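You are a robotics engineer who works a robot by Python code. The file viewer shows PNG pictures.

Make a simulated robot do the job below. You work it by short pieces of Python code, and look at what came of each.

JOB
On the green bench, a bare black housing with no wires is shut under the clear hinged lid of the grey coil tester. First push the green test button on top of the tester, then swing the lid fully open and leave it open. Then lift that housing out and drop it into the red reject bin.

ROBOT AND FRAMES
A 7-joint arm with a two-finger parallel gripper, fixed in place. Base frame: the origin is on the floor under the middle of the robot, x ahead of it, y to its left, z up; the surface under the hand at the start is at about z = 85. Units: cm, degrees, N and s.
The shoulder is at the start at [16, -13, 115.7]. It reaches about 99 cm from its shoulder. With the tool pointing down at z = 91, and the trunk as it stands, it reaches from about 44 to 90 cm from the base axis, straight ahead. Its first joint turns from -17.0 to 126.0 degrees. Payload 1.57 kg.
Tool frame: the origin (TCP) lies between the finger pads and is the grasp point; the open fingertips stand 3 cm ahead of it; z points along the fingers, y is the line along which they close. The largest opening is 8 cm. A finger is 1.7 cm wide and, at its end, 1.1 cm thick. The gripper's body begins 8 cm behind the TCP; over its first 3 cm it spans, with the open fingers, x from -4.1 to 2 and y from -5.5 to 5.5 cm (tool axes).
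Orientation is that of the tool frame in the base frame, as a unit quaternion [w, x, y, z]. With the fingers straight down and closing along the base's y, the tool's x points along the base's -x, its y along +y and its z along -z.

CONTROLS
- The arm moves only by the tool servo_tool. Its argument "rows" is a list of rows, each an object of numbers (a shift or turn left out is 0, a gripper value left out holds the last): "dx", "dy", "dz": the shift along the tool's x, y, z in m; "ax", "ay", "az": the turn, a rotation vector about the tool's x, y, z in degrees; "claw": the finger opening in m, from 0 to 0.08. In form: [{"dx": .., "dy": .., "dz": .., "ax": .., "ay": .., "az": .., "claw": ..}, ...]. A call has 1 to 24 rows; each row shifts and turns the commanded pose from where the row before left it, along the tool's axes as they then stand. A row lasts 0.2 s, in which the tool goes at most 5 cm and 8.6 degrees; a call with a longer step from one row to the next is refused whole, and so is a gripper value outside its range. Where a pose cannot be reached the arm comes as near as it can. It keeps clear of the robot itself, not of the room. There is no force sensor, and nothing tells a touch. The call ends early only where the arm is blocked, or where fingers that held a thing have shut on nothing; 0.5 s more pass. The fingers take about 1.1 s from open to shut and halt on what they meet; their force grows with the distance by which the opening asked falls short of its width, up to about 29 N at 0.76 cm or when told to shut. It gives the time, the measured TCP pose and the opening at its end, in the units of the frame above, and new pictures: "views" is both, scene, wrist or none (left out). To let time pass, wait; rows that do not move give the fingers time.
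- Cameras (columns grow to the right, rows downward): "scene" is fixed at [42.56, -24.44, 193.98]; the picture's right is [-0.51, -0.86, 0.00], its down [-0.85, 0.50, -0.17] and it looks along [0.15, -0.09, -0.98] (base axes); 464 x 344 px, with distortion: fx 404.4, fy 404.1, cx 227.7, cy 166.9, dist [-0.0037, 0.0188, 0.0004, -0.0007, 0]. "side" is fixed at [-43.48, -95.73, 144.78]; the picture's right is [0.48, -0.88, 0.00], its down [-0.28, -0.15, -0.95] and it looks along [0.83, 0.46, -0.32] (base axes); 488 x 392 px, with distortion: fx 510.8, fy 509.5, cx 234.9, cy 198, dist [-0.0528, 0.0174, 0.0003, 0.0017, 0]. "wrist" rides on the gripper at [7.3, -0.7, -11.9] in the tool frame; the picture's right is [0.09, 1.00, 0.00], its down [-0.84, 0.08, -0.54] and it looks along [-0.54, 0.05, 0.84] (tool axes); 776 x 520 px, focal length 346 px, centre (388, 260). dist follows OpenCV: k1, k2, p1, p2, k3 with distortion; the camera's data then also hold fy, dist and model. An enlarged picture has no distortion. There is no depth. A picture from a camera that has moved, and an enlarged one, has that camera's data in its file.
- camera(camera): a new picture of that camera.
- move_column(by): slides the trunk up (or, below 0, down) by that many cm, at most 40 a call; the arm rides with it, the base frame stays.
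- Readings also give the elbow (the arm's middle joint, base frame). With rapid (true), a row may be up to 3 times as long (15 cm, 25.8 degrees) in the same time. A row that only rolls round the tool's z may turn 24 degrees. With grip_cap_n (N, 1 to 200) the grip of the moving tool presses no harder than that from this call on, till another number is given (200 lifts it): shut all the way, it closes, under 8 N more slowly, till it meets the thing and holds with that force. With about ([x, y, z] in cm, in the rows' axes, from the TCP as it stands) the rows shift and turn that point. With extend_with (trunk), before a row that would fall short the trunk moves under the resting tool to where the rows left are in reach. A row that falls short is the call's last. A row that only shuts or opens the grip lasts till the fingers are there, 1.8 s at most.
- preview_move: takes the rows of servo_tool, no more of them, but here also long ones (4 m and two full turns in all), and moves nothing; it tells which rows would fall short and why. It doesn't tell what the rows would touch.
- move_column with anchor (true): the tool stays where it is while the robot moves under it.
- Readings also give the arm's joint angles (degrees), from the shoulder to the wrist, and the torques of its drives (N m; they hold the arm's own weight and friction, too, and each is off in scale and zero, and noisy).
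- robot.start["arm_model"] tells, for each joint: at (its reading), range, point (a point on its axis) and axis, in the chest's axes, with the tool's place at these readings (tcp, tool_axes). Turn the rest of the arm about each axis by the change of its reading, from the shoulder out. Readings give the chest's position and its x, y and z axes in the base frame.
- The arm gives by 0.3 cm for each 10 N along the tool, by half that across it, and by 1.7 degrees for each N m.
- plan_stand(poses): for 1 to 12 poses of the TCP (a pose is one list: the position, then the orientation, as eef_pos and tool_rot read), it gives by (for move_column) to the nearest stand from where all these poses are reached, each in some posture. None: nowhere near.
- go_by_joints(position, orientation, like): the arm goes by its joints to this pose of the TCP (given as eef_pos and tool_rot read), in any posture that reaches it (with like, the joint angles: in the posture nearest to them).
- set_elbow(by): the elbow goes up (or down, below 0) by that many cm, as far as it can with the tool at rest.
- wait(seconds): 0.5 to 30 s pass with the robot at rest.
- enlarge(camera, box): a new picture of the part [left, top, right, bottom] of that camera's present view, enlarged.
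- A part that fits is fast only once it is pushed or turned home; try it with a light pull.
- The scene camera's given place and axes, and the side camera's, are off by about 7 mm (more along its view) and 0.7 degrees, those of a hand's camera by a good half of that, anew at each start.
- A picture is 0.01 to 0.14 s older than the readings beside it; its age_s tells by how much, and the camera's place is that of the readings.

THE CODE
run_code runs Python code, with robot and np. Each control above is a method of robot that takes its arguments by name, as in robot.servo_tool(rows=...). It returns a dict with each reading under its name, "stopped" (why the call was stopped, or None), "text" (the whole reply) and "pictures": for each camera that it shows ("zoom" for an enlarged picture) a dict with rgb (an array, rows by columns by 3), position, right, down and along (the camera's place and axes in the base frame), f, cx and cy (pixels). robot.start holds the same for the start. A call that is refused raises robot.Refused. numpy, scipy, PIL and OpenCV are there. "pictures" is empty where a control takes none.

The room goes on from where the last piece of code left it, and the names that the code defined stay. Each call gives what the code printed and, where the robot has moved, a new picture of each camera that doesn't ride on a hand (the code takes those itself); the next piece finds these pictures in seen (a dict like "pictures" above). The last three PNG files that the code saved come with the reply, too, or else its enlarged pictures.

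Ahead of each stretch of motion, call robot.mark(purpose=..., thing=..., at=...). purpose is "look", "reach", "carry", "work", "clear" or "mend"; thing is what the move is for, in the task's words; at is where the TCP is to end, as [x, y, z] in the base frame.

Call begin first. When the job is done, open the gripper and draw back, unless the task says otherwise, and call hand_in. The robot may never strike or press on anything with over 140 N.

Request:
begin()

```text
The code runs in /workdir/runs/start0.
t: 0.0
eef_pos: [71.01, -3.47, 123.4]
tool_rot: [0.0, 0.0, 1.0, 0.001]
finger_gap: 8.01
joint angles: [-10.9, 24.2, -1.7, 79.8, 0.7, 76.1, 9.2]
joint torques: [-0.4, -19.88, -0.08, -8.5, -0.02, -0.09, 0.0]
elbow: [35.7, -9.52, 150.96]
trunk travel left (down, up): [-73.2, 5.8]
chest position: [16.11, 0.05, 115.6]
chest axes: [[1.0, 0.0002, -0.0005], [-0.0002, 1.0, -0.0003], [0.0005, 0.0003, 1.0]]
at 0 s; pictures: scene, side
```

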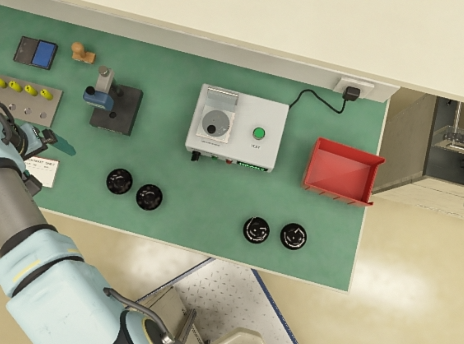

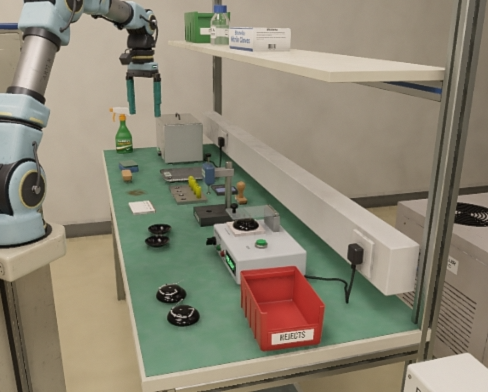

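```python
print({k:v for k,v in robot.start.items() if k not in('pictures',)})
from PIL import Image
def save(p,name):
    Image.fromarray(p['rgb']).save(name)
a=robot.enlarge(camera='scene',box=[175,70,305,185]); za=a['pictures']['zoom']; print(a['text'],{k:v for k,v in za.items() if k!='rgb'},za['rgb'].shape)
b=robot.enlarge(camera='side',box=[200,190,320,290]); zb=b['pictures']['zoom']; print({k:v for k,v in zb.items() if k!='rgb'},zb['rgb'].shape)
w=robot.camera(camera='wrist')['pictures']['wrist']
save(za,'a.png');save(zb,'b.png');save(w,'w.png')
```

```text
{'stopped': None, 'text': 't: 0.0\neef_pos: [71.01, -3.47, 123.4]\ntool_rot: [0.0, 0.0, 1.0, 0.001]\nfinger_gap: 8.01\njoint angles: [-10.9, 24.2, -1.7, 79.8, 0.7, 76.1, 9.2]\njoint torques: [-0.4, -19.88, -0.08, -8.5, -0.02, -0.09, 0.0]\nelbow: [35.7, -9.52, 150.96]\ntrunk travel left (down, up): [-73.2, 5.8]\nchest position: [16.11, 0.05, 115.6]\nchest axes: [[1.0, 0.0002, -0.0005], [-0.0002, 1.0, -0.0003], [0.0005, 0.0003, 1.0]]', 't': 0.0, 'eef_pos': [71.01, -3.47, 123.4], 'tool_rot': [0.0, 0.0, 1.0, 0.001], 'finger_gap': 8.01, 'joint angles': [-10.9, 24.2, -1.7, 79.8, 0.7, 76.1, 9.2], 'joint torques': [-0.4, -19.88, -0.08, -8.5, -0.02, -0.09, 0.0], 'elbow': [35.7, -9.52, 150.96], 'trunk travel left (down, up)': [-73.2, 5.8], 'chest position': [16.11, 0.05, 115.6], 'chest axes': [[1.0, 0.0002, -0.0005], [-0.0002, 1.0, -0.0003], [0.0005, 0.0003, 1.0]], 'arm_model': {'at': [-10.95, 24.19, -1.7, 79.76, 0.71, 76.06, 9.23], 'range': [[-15.0, 124.0], [-18.0, 155.0], [-147.0, 147.0], [2.0, 147.0], [-164.0, 164.0], [-115.0, 115.0], [-172.0, 172.0]], 'point': [[-0.06, -13.03, -9.96], [-0.06, -13.03, 0.04], [4.79, -12.1, 11.07], [19.64, -9.35, 35.2], [31.51, -7.37, 36.24], [54.78, -3.59, 30.41], [54.79, -3.59, 23.41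]], 'axis': [[0.0005, 0.0003, -1.0], [-0.1899, 0.9818, 0.0002], [0.4018, 0.0776, 0.9124], [-0.1632, 0.9865, -0.012], [0.9581, 0.1556, -0.2403], [-0.1603, 0.9871, 0.0001], [0.0006, 0.0002, -1.0]], 'slides': [False, False, False, False, False, False, False], 'tcp': [54.8, -3.59, 7.91], 'tool_axes': [[-1.0, 0.0002, -0.0006], [0.0002, 1.0, 0.0002], [0.0006, 0.0002, -1.0]]}}
3.02 times; it has an f, cx and cy of its own {'position': array([ 42.56, -24.44, 193.98]), 'right': array([-0.5085, -0.8611,  0.    ]), 'down': array([-0.8481,  0.5008, -0.1728]), 'along': array([ 0.1488, -0.0879, -0.985 ]), 'f': 1222.3, 'cx': 194.6, 'cy': 293.2, 'age_s': 0.043} (348, 464, 3)
{'position': array([-43.48, -95.73, 144.78]), 'right': array([ 0.4804, -0.8771,  0.    ]), 'down': array([-0.2802, -0.1535, -0.9476]), 'along': array([ 0.8311,  0.4552, -0.3195]), 'f': 1991.9, 'cx': 145.9, 'cy': 31.2, 'age_s': 0.029} (392, 488, 3)
at 0 s; pictures: a.png, b.png, w.png
```

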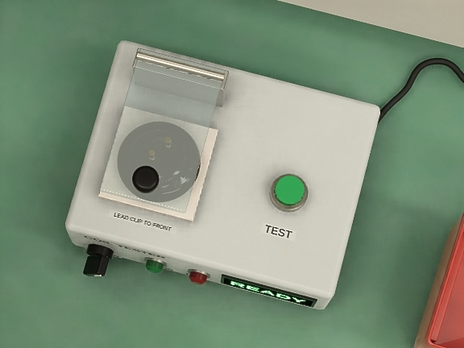

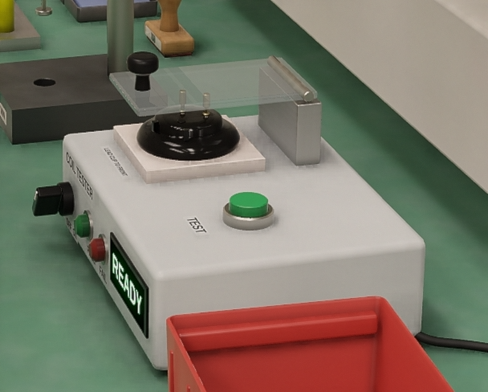

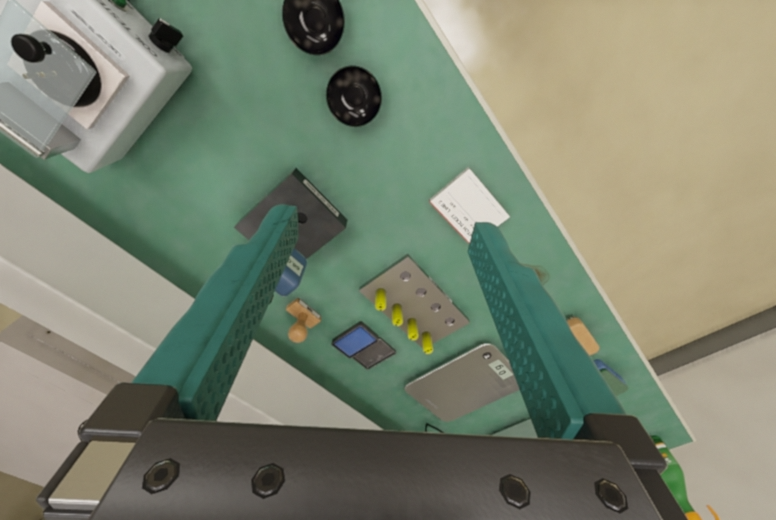

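```python
import cv2
def zoom(cam,box,name=None,s=2):
    p=robot.enlarge(camera=cam,box=box)['pictures']['zoom']
    if name:
        Image.fromarray(cv2.resize(p['rgb'],None,fx=s,fy=s,interpolation=cv2.INTER_CUBIC)).save(name)
    print(cam,box,p['f'],p['cx'],p['cy'],p['rgb'].shape)
    return p
s1=zoom('scene',[182,82,258,139],'a.png')
d1=zoom('side',[218,195,296,258],'b.png')
w1=zoom('wrist',[0,0,240,180],'w.png',1)
print({k:v for k,v in w.items() if k!='rgb'})
```

```text
scene [182, 82, 258, 139] 2464.0 278.5 517.9 (348, 464, 3)
side [218, 195, 296, 258] 3163.9 107.0 18.4 (392, 488, 3)
wrist [0, 0, 240, 180] 1000.7 1120.9 751.1 (520, 776, 3)
{'position': array([ 63.74,  -4.14, 135.28]), 'right': array([-9.200e-02,  9.957e-01, -2.000e-04]), 'down': array([0.837 , 0.0774, 0.5417]), 'along': array([ 0.5394,  0.0496, -0.8406]), 'f': 346.4, 'cx': 388.0, 'cy': 260.0, 'age_s': 0.029}
at 0 s; pictures: a.png, b.png, w.png
```

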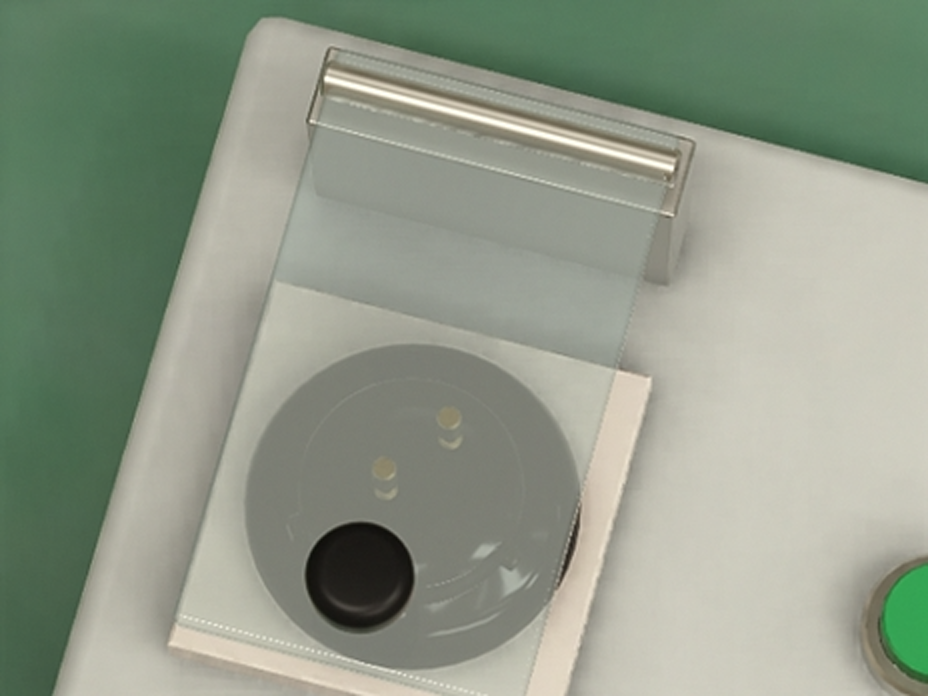

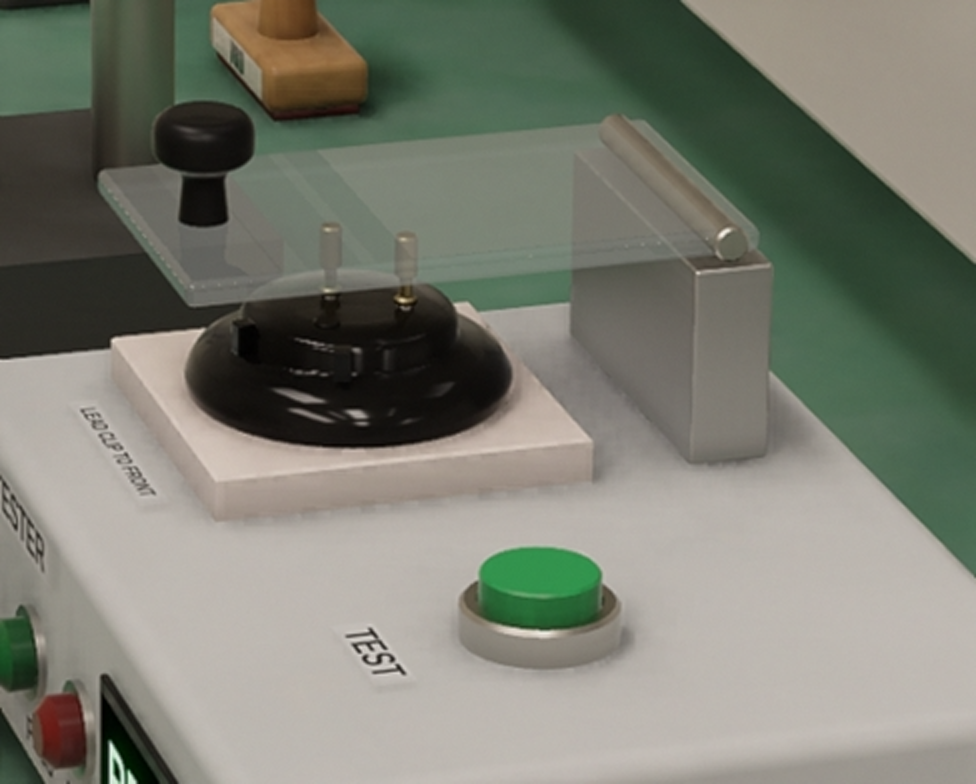

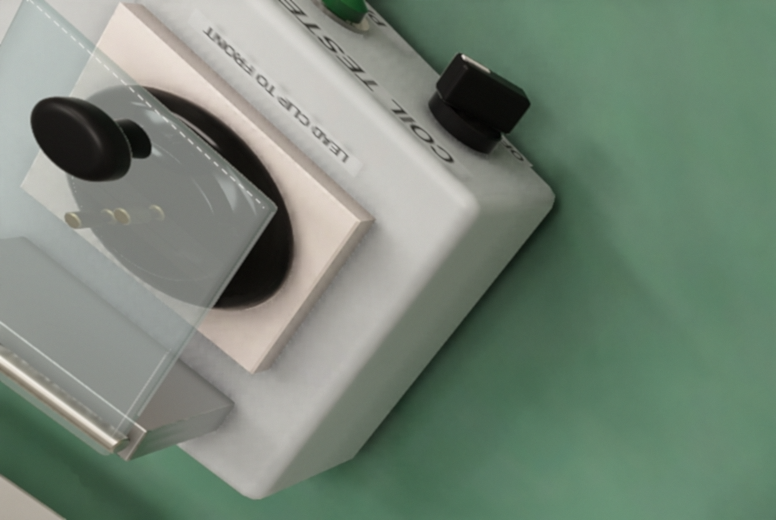

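```python
def ray(p,u,v,s=1):
    u=(u+0.5)/s-0.5; v=(v+0.5)/s-0.5
    d=p['along']+p['right']*(u-p['cx'])/p['f']+p['down']*(v-p['cy'])/p['f']
    return np.array(p['position'],float),d/np.linalg.norm(d)
def tri(*rs):
    A=np.zeros((3,3));b=np.zeros(3)
    for o,d in rs:
        M=np.eye(3)-np.outer(d,d);A+=M;b+=M@o
    x=np.linalg.solve(A,b)
    return x.round(2),[round(float(np.linalg.norm(np.cross(x-o,d))),2) for o,d in rs]
def atz(r,z):
    o,d=r; return (o+d*(z-o[2])/d[2]).round(2)
def proj(p,X,s=1):
    x=np.array(X,float)-p['position'];z=x@p['along']
    return ((np.array([x@p['right']/z*p['f']+p['cx'],x@p['down']/z*p['f']+p['cy']])+.5)*s-.5)
S=lambda u,v:ray(s1,u,v,2); D=lambda u,v:ray(d1,u,v,2); W=lambda u,v:ray(w1,u,v)
print('knob top',tri(S(360,572),D(203,117)),tri(S(360,572),D(203,117),W(72,137)))
print('button',tri(ray(za,290,189),D(540,572)))
print('hinge L',tri(S(325,78),D(612,128)),tri(S(325,78),D(612,128),W(122,444)))
print('hinge R',tri(S(677,165),D(732,243)))
print('nest FL',tri(S(169,645),D(112,340)),tri(S(169,645),D(112,340),W(362,219)))
print('nest BR',tri(S(651,377),D(592,441)))
print('nest FR',tri(ray(za,194,220),D(217,484)))
print('lid FL',tri(S(178,620),D(100,174)),tri(S(178,620),D(100,174),W(274,207)))
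print('block FR top',tri(S(675,214),D(695,268)))
print('block BR top',tri(S(695,140),D(772,264)))
print('block FR bot',tri(S(669,284),D(692,462)))
print('pin1',tri(S(384,467),D(331,228)),'pin2',tri(S(449,417),D(405,236)))
s2=zoom('scene',[290,120,400,220],'a.png')
d2=zoom('side',[225,255,340,360],'b.png')
d3=zoom('side',[130,215,250,340],'c.png')
```

```text
knob top (array([ 66.89, -34.52, 100.34]), [0.43, 0.43]) (array([ 67.04, -34.62, 100.5 ]), [0.63, 0.27, 0.43])
button (array([ 61.47, -45.17,  94.16]), [0.44, 0.44])
hinge L (array([ 76.95, -39.41,  97.79]), [0.4, 0.4]) (array([ 77.13, -39.49,  98.  ]), [0.64, 0.26, 0.52])
hinge R (array([ 71.68, -44.7 ,  97.73]), [0.41, 0.41])
nest FL (array([ 69.24, -30.95,  93.82]), [0.42, 0.42]) (array([ 69.39, -31.07,  93.98]), [0.64, 0.24, 0.47])
nest BR (array([ 69.15, -42.67,  93.72]), [0.45, 0.45])
nest FR (array([ 63.34, -36.85,  93.73]), [0.39, 0.39])
lid FL (array([ 68.49, -31.1 ,  97.97]), [0.41, 0.41]) (array([ 68.69, -31.18,  98.07]), [0.62, 0.25, 0.43])
block FR top (array([ 70.92, -44.2 ,  97.33]), [0.41, 0.41])
block BR top (array([ 72.12, -45.42,  97.23]), [0.43, 0.43])
block FR bot (array([ 70.94, -44.21,  92.89]), [0.44, 0.44])
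pin1 (array([ 69.3 , -36.35,  97.38]), [0.42, 0.42]) pin2 (array([ 69.53, -38.02,  97.41]), [0.42, 0.42])
scene [290, 120, 400, 220] 1405.1 -176.0 163.2 (348, 464, 3)
side [225, 255, 340, 360] 1883.1 67.7 -210.9 (392, 488, 3)
side [130, 215, 250, 340] 1585.2 384.5 -53.1 (392, 488, 3)
at 0 s; pictures: a.png, b.png, c.png
```

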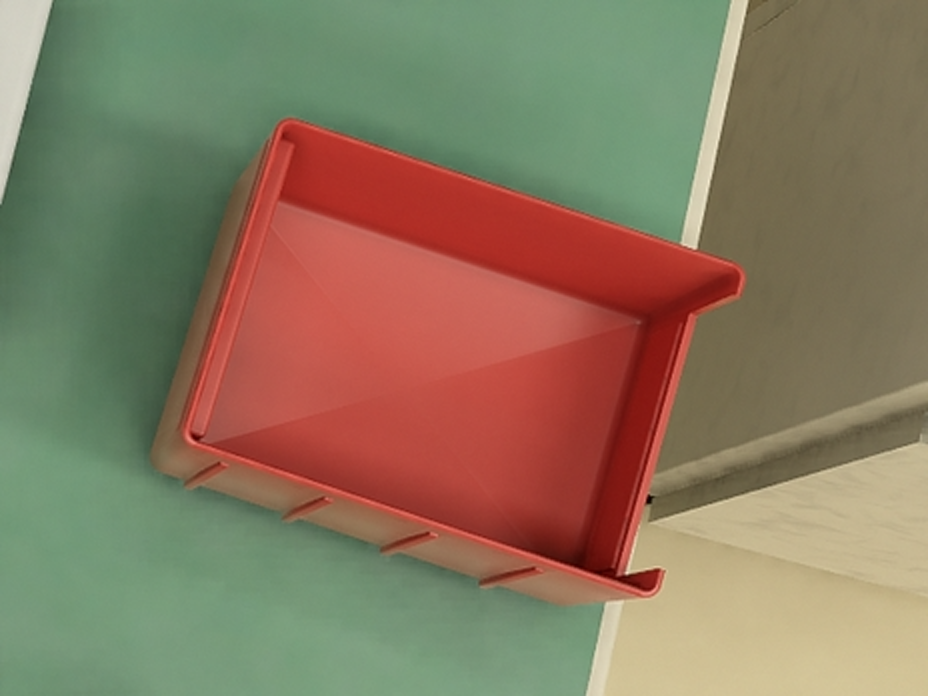

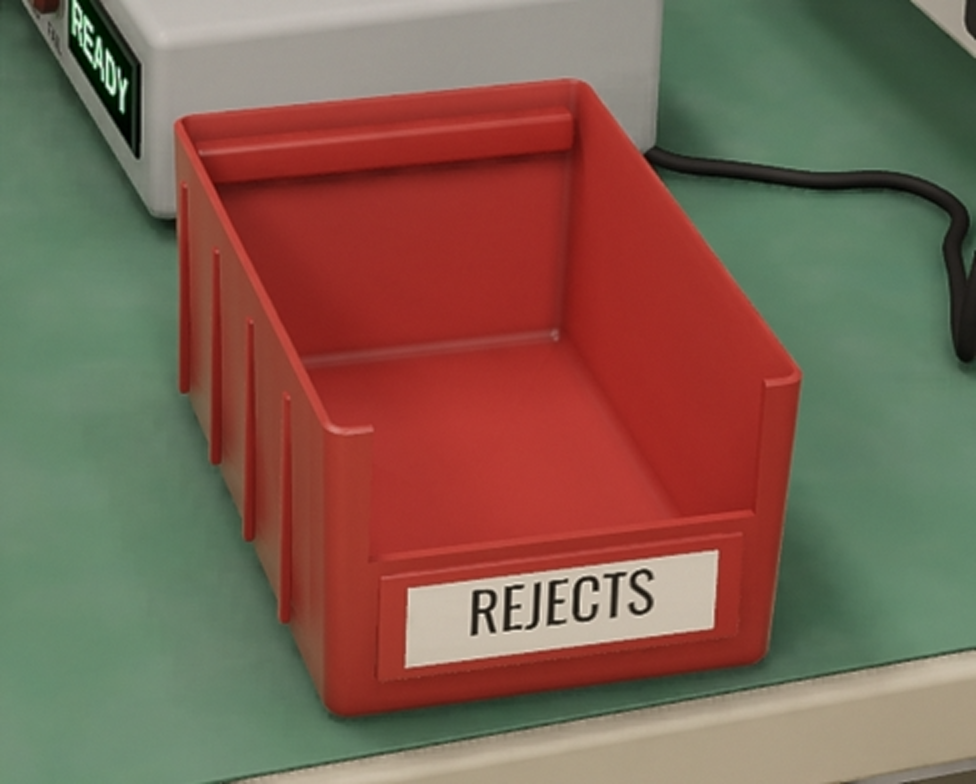

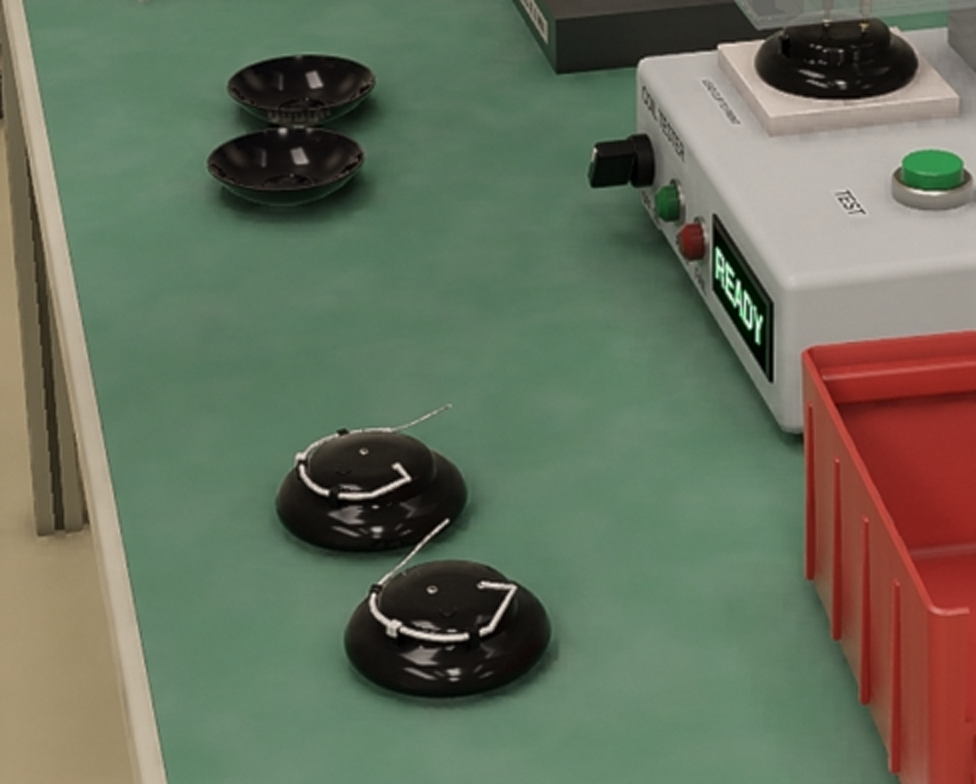

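```python
S2=lambda u,v:ray(s2,u,v,2); D2=lambda u,v:ray(d2,u,v,2)
print('bin',tri(S2(285,120),D2(580,80)),tri(S2(186,440),D2(178,120)),tri(S2(744,270),D2(800,372)),tri(S2(655,597),D2(330,432)))
print('floor',tri(S2(280,200),D2(556,335)))
s3=zoom('scene',[0,0,464,344],'a.png')
d4=zoom('side',[0,0,488,392],'b.png')
d5=zoom('side',[60,0,210,130],'c.png')
```

```text
bin (array([ 52.69, -57.76,  94.1 ]), [0.5, 0.5]) (array([ 44.61, -48.31,  94.09]), [0.53, 0.53]) (array([ 39.55, -69.16,  94.1 ]), [0.6, 0.6]) (array([ 31.38, -59.69,  93.99]), [0.55, 0.55])
floor (array([ 50.76, -58.2 ,  86.56]), [0.38, 0.38])
scene [0, 0, 464, 344] 404.7 227.4 170.0 (348, 464, 3)
side [0, 0, 488, 392] 499.3 235.5 197.9 (392, 488, 3)
side [60, 0, 210, 130] 1501.9 541.8 592.3 (392, 488, 3)
at 0 s; pictures: a.png, b.png, c.png
```

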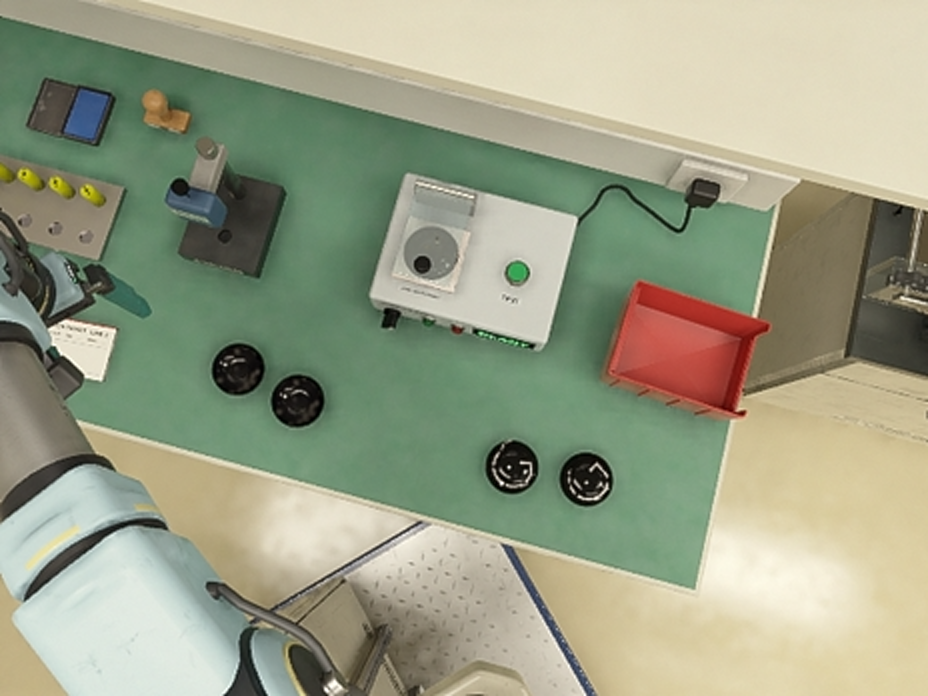

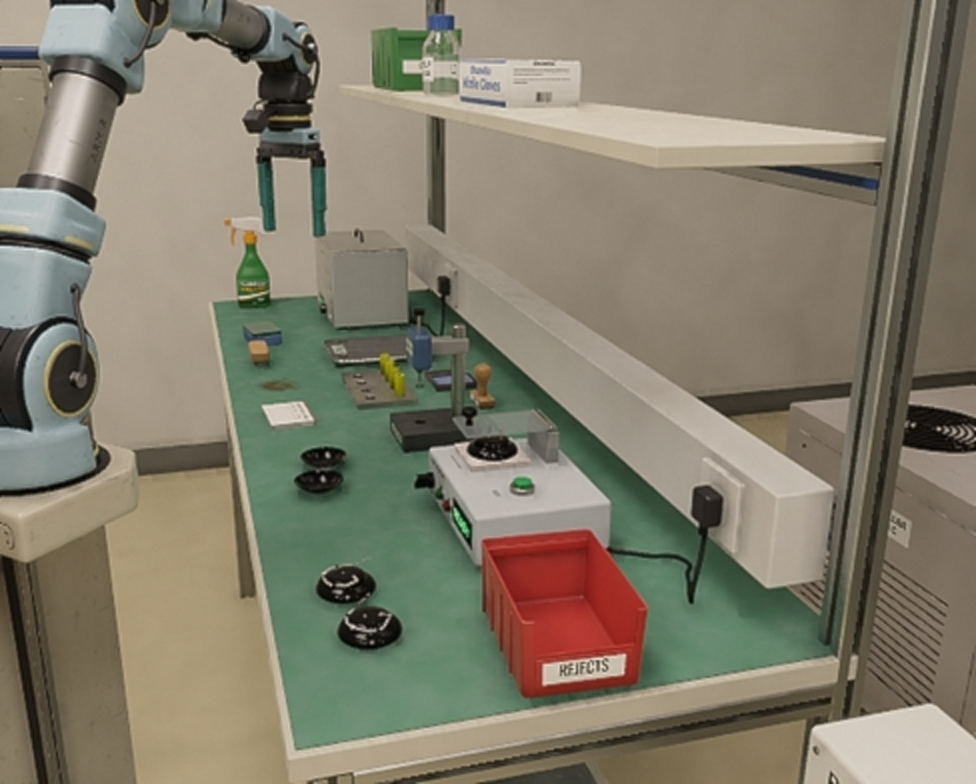

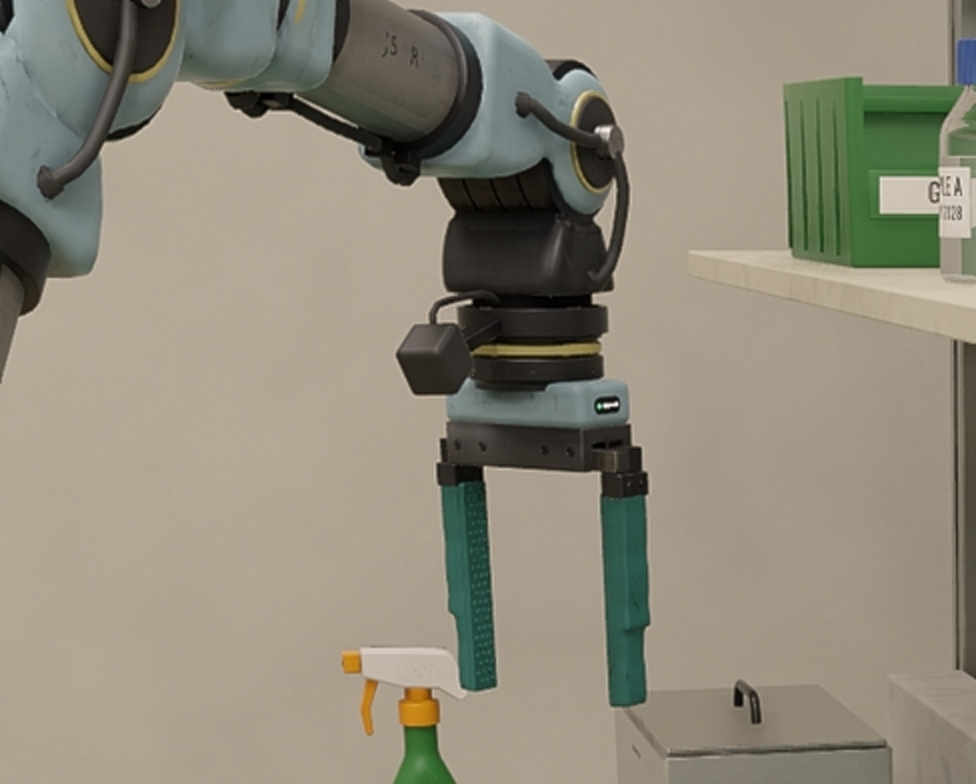

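```python
from scipy.spatial.transform import Rotation as Rot, Slerp
S3=lambda u,v:ray(s3,u,v,2); D4=lambda u,v:ray(d4,u,v,2)
o,a1=S3(150,5);_,a2=S3(920,203); n=np.cross(a1,a2)
U=np.array([1,1,0])/2**.5; B=np.array([1,-1,0])/2**.5; Z=np.array([0,0,1.])
H=np.array([74.3,-42.05,97.75])
for uv in [(660,167),(345,95),(660,149)]:
    oo,d=D4(*uv); X=oo+d*((o-oo)@n)/(d@n); print('shelf',X.round(1),((X-H)@B).round(1))
print('trunk',tri(S3(765,210),D4(770,588)),tri(S3(799,181),D4(780,492)))
print('bench corner',tri(S3(696,590),D4(291,757)))
print('press top',tri(S3(206,147),D4(459,327)),tri(S3(180,186),D4(419,312)))
T=np.array([71.01,-3.47,123.4])
for sy in(-1,1):
  for y in (4,5.1):
    for x in (-.85,.85):
        X=T+[x,sy*y,-3]; print(sy*y,x,proj(d5,X,2).round(),proj(s3,X,2).round())
s4=zoom('scene',[20,120,96,177],'a.png')
d6=zoom('side',[110,70,188,133],'b.png')
for sy in(-1,1):
  for y in (4,5.1):
    for x in (-.85,.85):
        X=T+[x,sy*y,-3]; print(sy*y,x,proj(d6,X,2).round(),proj(s4,X,2).round(),proj(w,X).round(1))
```

```text
shelf [ 38.4 -68.7 136.3] -6.5
shelf [165.4  54.  136.6] -3.5
shelf [ 36.8 -69.2 137.9] -7.3
trunk (array([ 52.52, -78.13,  92.09]), [0.64, 0.64]) (array([ 52.42, -78.05, 103.01]), [0.72, 0.72])
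bench corner (array([ 14.92, -44.65,  84.5 ]), [0.28, 0.28])
press top (array([ 91.18, -19.27, 104.17]), [0.39, 0.39]) (array([ 86.87, -14.64, 107.06]), [0.24, 0.24])
-4 -0.85 [603. 715.] [147. 317.]
-4 0.85 [625. 710.] [138. 301.]
-5.1 -0.85 [621. 717.] [157. 311.]
-5.1 0.85 [643. 712.] [149. 296.]
4 -0.85 [470. 701.] [ 69. 360.]
4 0.85 [493. 696.] [ 61. 345.]
5.1 -0.85 [453. 700.] [ 58. 366.]
5.1 0.85 [475. 695.] [ 50. 351.]
scene [20, 120, 96, 177] 2467.5 1266.1 286.1 (348, 464, 3)
side [110, 70, 188, 133] 3125.9 773.2 791.1 (392, 488, 3)
-4 -0.85 [545. 604.] [650. 428.] [302.5 195.5]
-4 0.85 [590. 593.] [600. 335.] [303.9 228.5]
-5.1 -0.85 [584. 608.] [715. 393.] [278.1 193.4]
-5.1 0.85 [629. 597.] [664. 299.] [280.9 226.6]
4 -0.85 [270. 576.] [175. 693.] [474.8 210.3]
4 0.85 [317. 566.] [126. 597.] [467.  241.7]
5.1 -0.85 [233. 572.] [109. 730.] [497.9 212.3]
5.1 0.85 [280. 562.] [ 60. 634.] [488.9 243.5]
at 0 s; pictures: a.png, b.png
```

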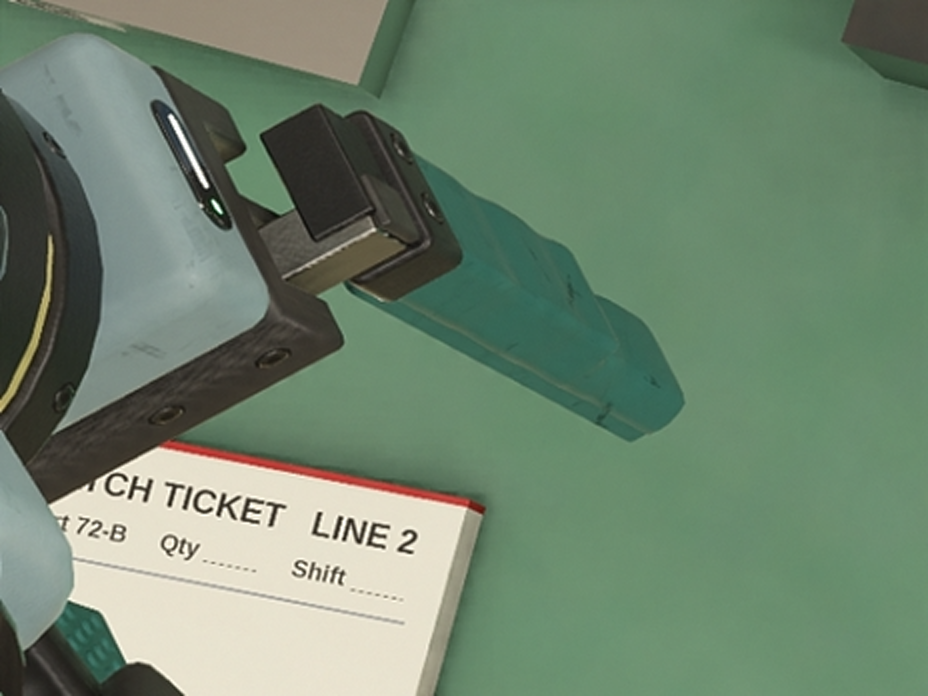

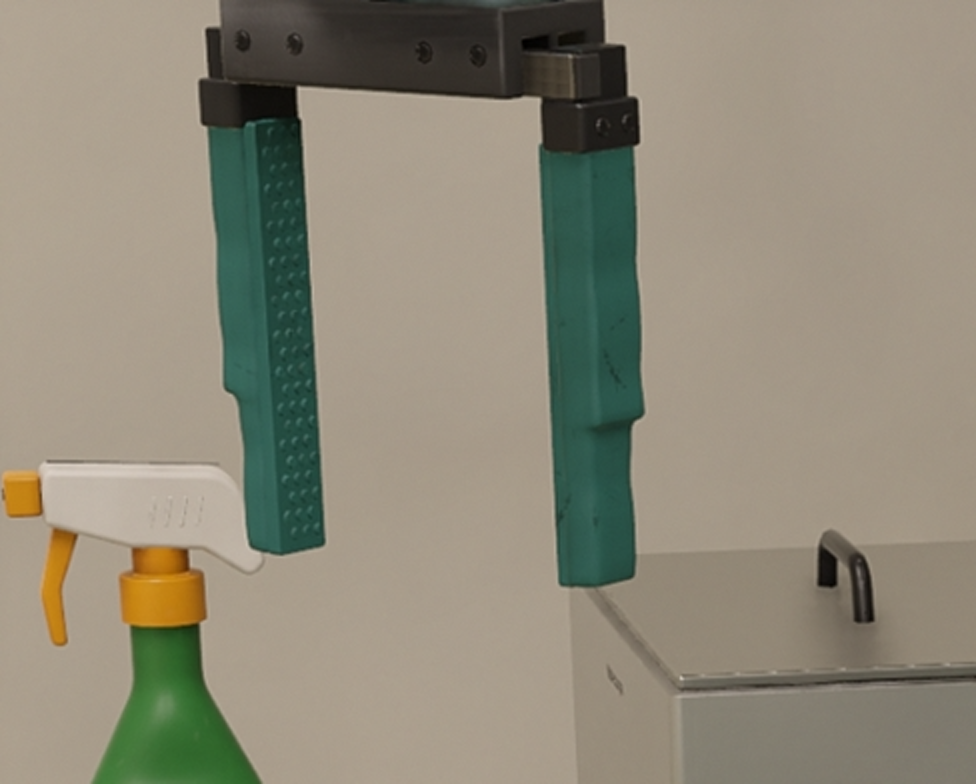

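```python
from scipy.optimize import least_squares
def Rq(q): return Rot.from_quat([q[1],q[2],q[3],q[0]])
def qR(R): q=R.as_quat(); return [float(q[3]),float(q[0]),float(q[1]),float(q[2])]
st=robot.start
def pose(r): return np.array(r['eef_pos'],float),Rq(r['tool_rot'])
OBS=[] # (cam, pic, name or xyz, u,v,s,sigma in native px)
def ob(cam,p,X,u,v,s=2,sig=.35): OBS.append((cam,p,X,u,v,s,sig))
F0={'scene':404.,'side':510.,'wrist':346.}; CI={'scene':0,'side':1,'wrist':2}
def corr(p,e):
    M=np.stack([p['right'],p['down'],p['along']],1); M2=M@Rot.from_rotvec(np.radians(e[3:])).as_matrix()
    q=dict(p); q['position']=p['position']+M@e[:3]; q['right'],q['down'],q['along']=M2.T; return q
E=np.zeros((3,6)); P={}
def BA(show=True):
    global E,P
    names=sorted({o[2] for o in OBS if isinstance(o[2],str)})
    x0=np.concatenate([E.ravel()]+[tri(*[ray(o[1],o[3],o[4],o[5]) for o in OBS if isinstance(o[2],str) and o[2]==n])[0] for n in names])
    sg=np.array([[.45,.45,.7,.45,.45,.45]]*2+[[.25,.25,.35,.25,.25,.25]])
    def f(x):
        e=x[:18].reshape(3,6); r=list((e/sg).ravel())
        for c,p,X,u,v,s,sig in OBS:
            if isinstance(X,str): i=names.index(X); X=x[18+3*i:21+3*i]
            r+=list((proj(corr(p,e[CI[c]]),X,s)-[u,v])/(s*p['f']/F0[c])/sig)
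        return np.array(r)
    so=least_squares(f,x0,loss='soft_l1',f_scale=2); E=so.x[:18].reshape(3,6)
    P={n:so.x[18+3*i:21+3*i] for i,n in enumerate(names)}
    rr=so.fun[18:].reshape(-1,2)
    if show:
        print(E.round(2),'rms',np.sqrt((rr**2).mean()).round(2))
        for o,r in zip(OBS,rr):
            if abs(r).max()>2.5: print(' out',o[0],o[2],r.round(1))
        for n in names: print(n,P[n].round(2),'U,B',((P[n]-H)@U).round(2),((P[n]-H)@B).round(2))
for n,s_,d_,w_ in [('knob',(360,570),(203,117),None),('hL',(325,78),(612,128),(122,444)),('hR',(677,165),(732,243),None),('nFL',(169,645),(112,340),(362,219)),('nBR',(651,377),(592,441),(21,186)),('nBL',(276,281),(468,303),(252,372)),('lFL',(178,620),(100,174),(274,207)),('bFR',(675,214),(695,268),None),('bBR',(695,140),(772,264),None),('bFRb',(669,284),(692,462),None),('pin1',(384,467),(331,228),None),('pin2',(449,417),(405,236),(72,219))]:
    if n!='nBL': ob('scene',s1,n,*s_)
    ob('side',d1,n,*d_)
    if w_: ob('wrist',w1,n,*w_,s=1,sig=.8)
ob('scene',za,'btn',290,189,1);ob('side',d1,'btn',540,572)
ob('scene',za,'nFR',194,220,1);ob('side',d1,'nFR',217,484);ob('wrist',w1,'nFR',123,2,1,.8)
for n,a_,b_ in [('bin1',(285,120),(580,80)),('bin2',(186,440),(178,120)),('bin3',(744,270),(800,372)),('bin4',(655,597),(330,432))]:
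    ob('scene',s2,n,*a_,sig=.7);ob('side',d2,n,*b_,sig=.7)
ob('side',d6,T+[-.85,-4,-3],560,585);ob('side',d6,T+[-.85,4,-3],281,554);ob('side',d6,T+[.85,4,-3],326,546)
ob('scene',s4,T+[-.85,-4,-3],632,441)
BA()
def ori(tilt=0,az=-45):
    return Rot.from_euler('z',az,degrees=True)*Rot.from_euler('y',-tilt,degrees=True)*Rot.from_matrix(np.diag([-1.,1,-1]))
print(ori(50).as_matrix().round(2))
def rows_from(p0,R0,seq):
    rows=[]
    for p,R,c in seq:
        d=R0.inv().apply(p-p0)/100; a=np.degrees((R0.inv()*R).as_rotvec())
        r=dict(dx=d[0],dy=d[1],dz=d[2],ax=a[0],ay=a[1],az=a[2]); r={k:float(v) for k,v in r.items()}
        if c is not None: r['claw']=float(c)
        rows.append(r); p0,R0=p,R
    return rows
def bez(pts,t):
    pts=[np.array(p,float) for p in pts]
    while len(pts)>1: pts=[a*(1-t)+b*t for a,b in zip(pts,pts[1:])]
    return pts[0]
def ease(n,a=.25):
    t=(np.arange(n)+.5)/n; v=np.minimum(1,np.minimum(t,1-t)/a+.15); s=np.cumsum(v); return s/s[-1]
def curve(pts,R0,R1,n,claw=None,rs=(0,1)):
    tt=np.linspace(0,1,200); X=np.array([bez(pts,t) for t in tt]); L=np.r_[0,np.cumsum(np.linalg.norm(np.diff(X,axis=0),axis=1))]
    sl=Slerp([0,1],Rot.concatenate([R0,R1]))
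    return [(bez(pts,np.interp(s*L[-1],L,tt)),sl(float(np.clip((s-rs[0])/(rs[1]-rs[0]),0,1))),claw) for s in ease(n)]
def shelf(seq):
    out=[]
    for p,R,c in seq:
        wv=p+R.apply([0,0,-22.5]); out.append(np.hypot(max(0,-6.5-(wv-H)@B),max(0,135.7-wv[2],wv[2]-138)))
    return np.round(out,1)
p0,R0=pose(st)
hov=P['btn']+[0,0,3+5]
seq=curve([p0,[62,-20,110],[59,-41,107],hov],R0,ori(0),15,0.0)
print(shelf(seq)); r=robot.preview_move(rows=rows_from(p0,R0,seq)); print(r)
for az in(-45,-25):
  s_=[(hov,ori(0),None),(H-13*B+[0,0,0],ori(50,az),None),(H+1*B+[0,0,11],ori(50,az),None),(H-7*B+[0,0,0],ori(0),None),(np.array([42,-58.7,100]),ori(0),None)]
  print(robot.preview_move(rows=rows_from(p0,R0,s_))['text'])
```

```text
[[ 0.06 -0.01 -0.14  0.34  0.19 -0.5 ]
 [-0.2   0.05  0.08 -0.08  0.03 -0.4 ]
 [ 0.09 -0.31  0.14  0.18  0.19  0.18]] rms 0.22
bBR [ 72.39 -45.63  97.16] U,B -3.89 1.18
bFR [ 71.17 -44.42  97.25] U,B -3.89 -0.54
bFRb [ 71.2  -44.46  92.81] U,B -3.89 -0.49
bin1 [ 52.96 -58.1   94.12] U,B -26.44 -3.74
bin2 [ 44.76 -48.72  94.04] U,B -25.6 -16.17
bin3 [ 39.88 -69.58  94.18] U,B -43.81 -4.87
bin4 [ 31.57 -60.18  94.02] U,B -43.03 -17.4
btn [ 61.69 -45.48  94.08] U,B -11.34 -6.5
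hL [ 77.18 -39.6   97.7 ] U,B 3.77 0.3
hR [ 71.94 -44.91  97.66] U,B -3.69 0.36
knob [ 67.08 -34.75 100.18] U,B 0.05 -10.27
lFL [ 68.7  -31.29  97.71] U,B 3.65 -11.57
nBL [ 75.24 -37.09  93.7 ] U,B 4.17 -2.84
nBR [ 69.37 -42.95  93.67] U,B -4.12 -2.85
nFL [ 69.38 -31.2   93.63] U,B 4.2 -11.15
nFR [ 63.53 -37.12  93.55] U,B -4.13 -11.1
pin1 [ 69.49 -36.58  97.23] U,B 0.47 -7.27
pin2 [ 69.7  -38.27  97.34] U,B -0.58 -5.92
[[-0.45  0.71  0.54]
 [ 0.45  0.71 -0.54]
 [-0.77  0.   -0.64]]
[23.9 23.1 21.8 20.2 18.7 17.1 15.4 13.7 12.1 10.6  9.5  9.1  9.5 10.4
 11.1]
{'stopped': None, 'text': 'every row is in reach', 'every row is in reach': '', 'pictures': {}}
every row is in reach
every row is in reach
at 0 s; pictures: scene, side
```

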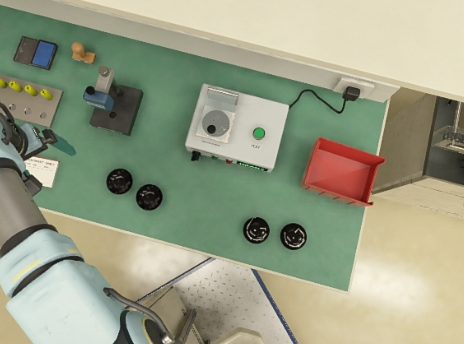

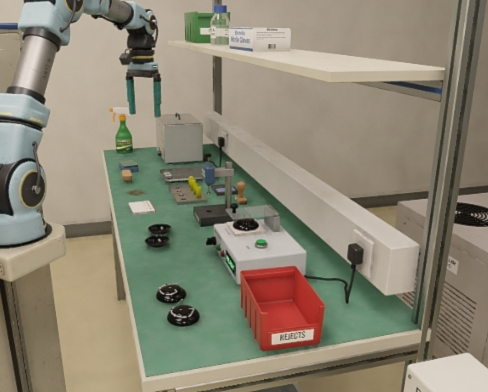

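```python
def cray(cam,p,u,v,s=2): return ray(corr(p,E[CI[cam]]),u,v,s)
o,a1=cray('scene',s3,150,5);_,a2=cray('scene',s3,920,203); n=np.cross(a1,a2)
sh=[]
for uv in [(660,167),(345,95),(500,131)]:
    oo,d=cray('side',d4,*uv); X=oo+d*((o-oo)@n)/(d@n); sh.append((X-H)@B); print('shelf',X.round(1),((X-H)@U).round(1),((X-H)@B).round(1))
assert min(sh)>-7.5
last=st
def go(seq,**k):
    global last
    p,R=pose(last)
    last=robot.servo_tool(rows=rows_from(p,R,seq),**k)
    print({k:last[k] for k in('stopped','t','eef_pos','tool_rot','finger_gap','joint angles','joint torques','elbow','chest position')})
    p,R=pose(last); print('err',(p-seq[-1][0]).round(2),np.degrees((R*seq[-1][1].inv()).as_rotvec()).round(2))
    return last
hov=P['btn']+[0,0,3+4]
seq=curve([p0,[61,-20,110],[58,-41,106],hov],R0,ori(0),15,0.0)
print(shelf(seq)); print([ (s[0]).round(1).tolist() for s in seq])
robot.mark(purpose='reach',thing='green test button',at=hov.tolist())
r=go(seq,views='wrist'); w2=r['pictures']['wrist']; save(w2,'w.png'); T2=pose(r)
d7=zoom('side',[218,195,296,258],'b.png')
```

```text
shelf [ 41.3 -67.5 135.9] -41.3 -5.4
shelf [165.8  55.  135.9] 133.3 -3.9
shelf [ 74.5 -34.8 135.8] 5.3 -4.9
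[24.  23.2 21.9 20.5 19.  17.5 15.9 14.3 12.7 11.4 10.4 10.  10.5 11.4
 12.1]
[[70.5, -4.3, 122.8], [69.6, -5.9, 121.5], [68.3, -8.4, 119.8], [66.8, -11.5, 117.7], [65.4, -14.8, 115.8], [64.2, -18.2, 114.0], [63.0, -21.7, 112.3], [62.0, -25.2, 110.7], [61.2, -28.9, 109.1], [60.6, -32.6, 107.6], [60.2, -36.3, 106.1], [60.2, -40.0, 104.5], [60.6, -42.9, 103.0], [61.2, -44.7, 101.8], [61.7, -45.5, 101.1]]
{'stopped': None, 't': 4.0, 'eef_pos': [61.45, -45.64, 101.31], 'tool_rot': [0.001, 0.384, 0.923, 0.001], 'finger_gap': 0.02, 'joint angles': [29.5, 37.0, -8.7, 96.7, 7.3, 46.9, 3.7], 'joint torques': [-0.32, -22.68, -0.82, -6.59, -0.04, 0.04, -0.01], 'elbow': [39.37, -27.17, 145.22], 'chest position': [16.11, -0.04, 115.66]}
err [-0.24 -0.16  0.23] [ 0.06 -0.15 -0.18]
side [218, 195, 296, 258] 3163.9 107.0 18.4 (392, 488, 3)
at 4 s; pictures: scene, side, w.png, b.png
```

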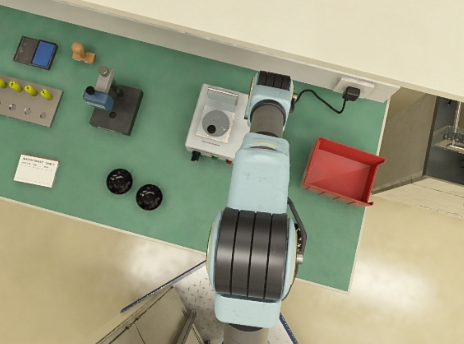

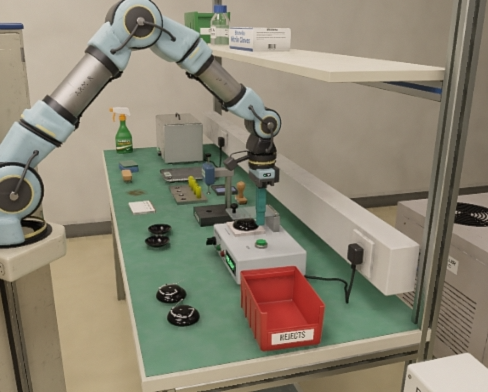

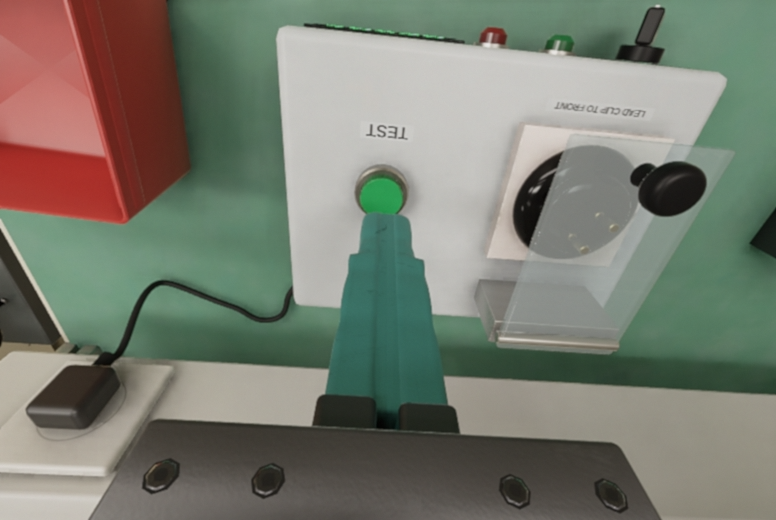

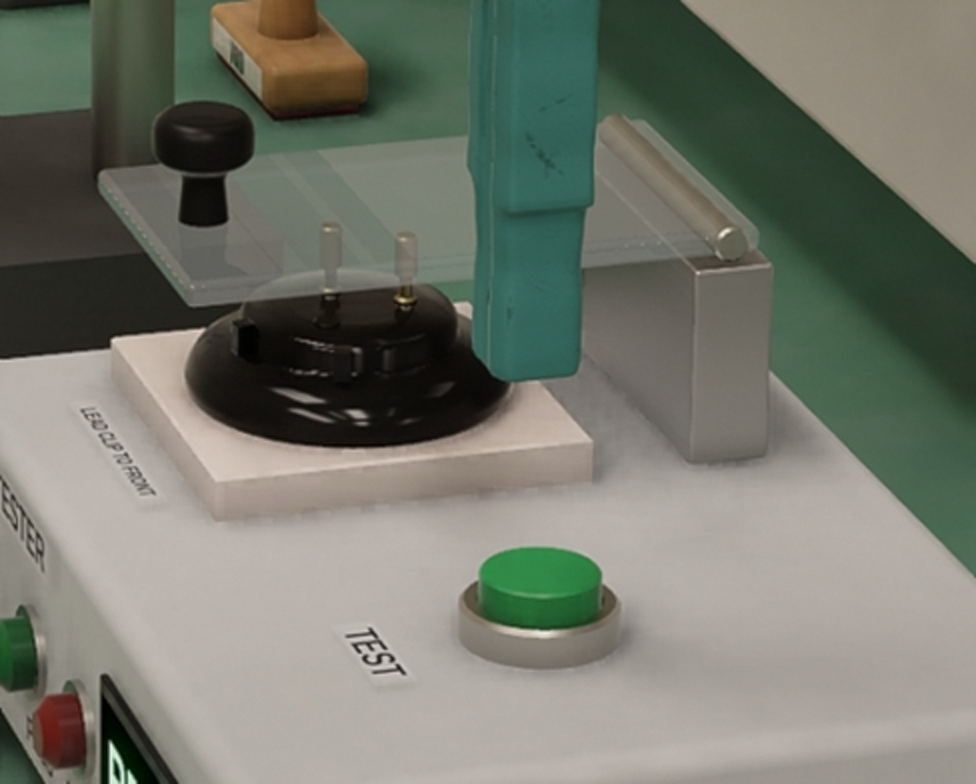

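```python
w3=zoom('wrist',[450,105,760,365],'a.png',2)
w4=zoom('wrist',[310,150,460,250],'b.png',1)
for n in P:
    if not n.startswith('bin'): print(n,proj(corr(w3,E[2]),P[n],2).round())
print(proj(corr(w4,E[2]),P['btn']))
for v in([.85,0,3],[.85,-1.1,3],[.85,1.1,3],[-.85,-1.1,3]):
    X=T2[0]+T2[1].apply(v); print(v,proj(corr(w4,E[2]),X).round(),proj(corr(d7,E[1]),X,2).round())
```

```text
wrist [450, 105, 760, 365] 692.8 0.0 310.0 (520, 776, 3)
wrist [310, 150, 460, 250] 1792.0 403.5 570.4 (520, 776, 3)
bBR [436. 934.]
bFR [466. 857.]
bFRb [393. 689.]
btn [ 10. 367.]
hL [944. 948.]
hR [471. 920.]
knob [1220.  340.]
lFL [1431.  170.]
nBL [914. 639.]
nBR [427. 601.]
nFL [1185.  125.]
nFR [583.  70.]
pin1 [945. 481.]
pin2 [826. 570.]
[415.79950128 242.01238775]
[0.85, 0, 3] [401. 327.] [507. 384.]
[0.85, -1.1, 3] [277. 317.] [525. 405.]
[0.85, 1.1, 3] [523. 338.] [489. 364.]
[-0.85, -1.1, 3] [267. 483.] [607. 396.]
at 4 s; pictures: a.png, b.png
```

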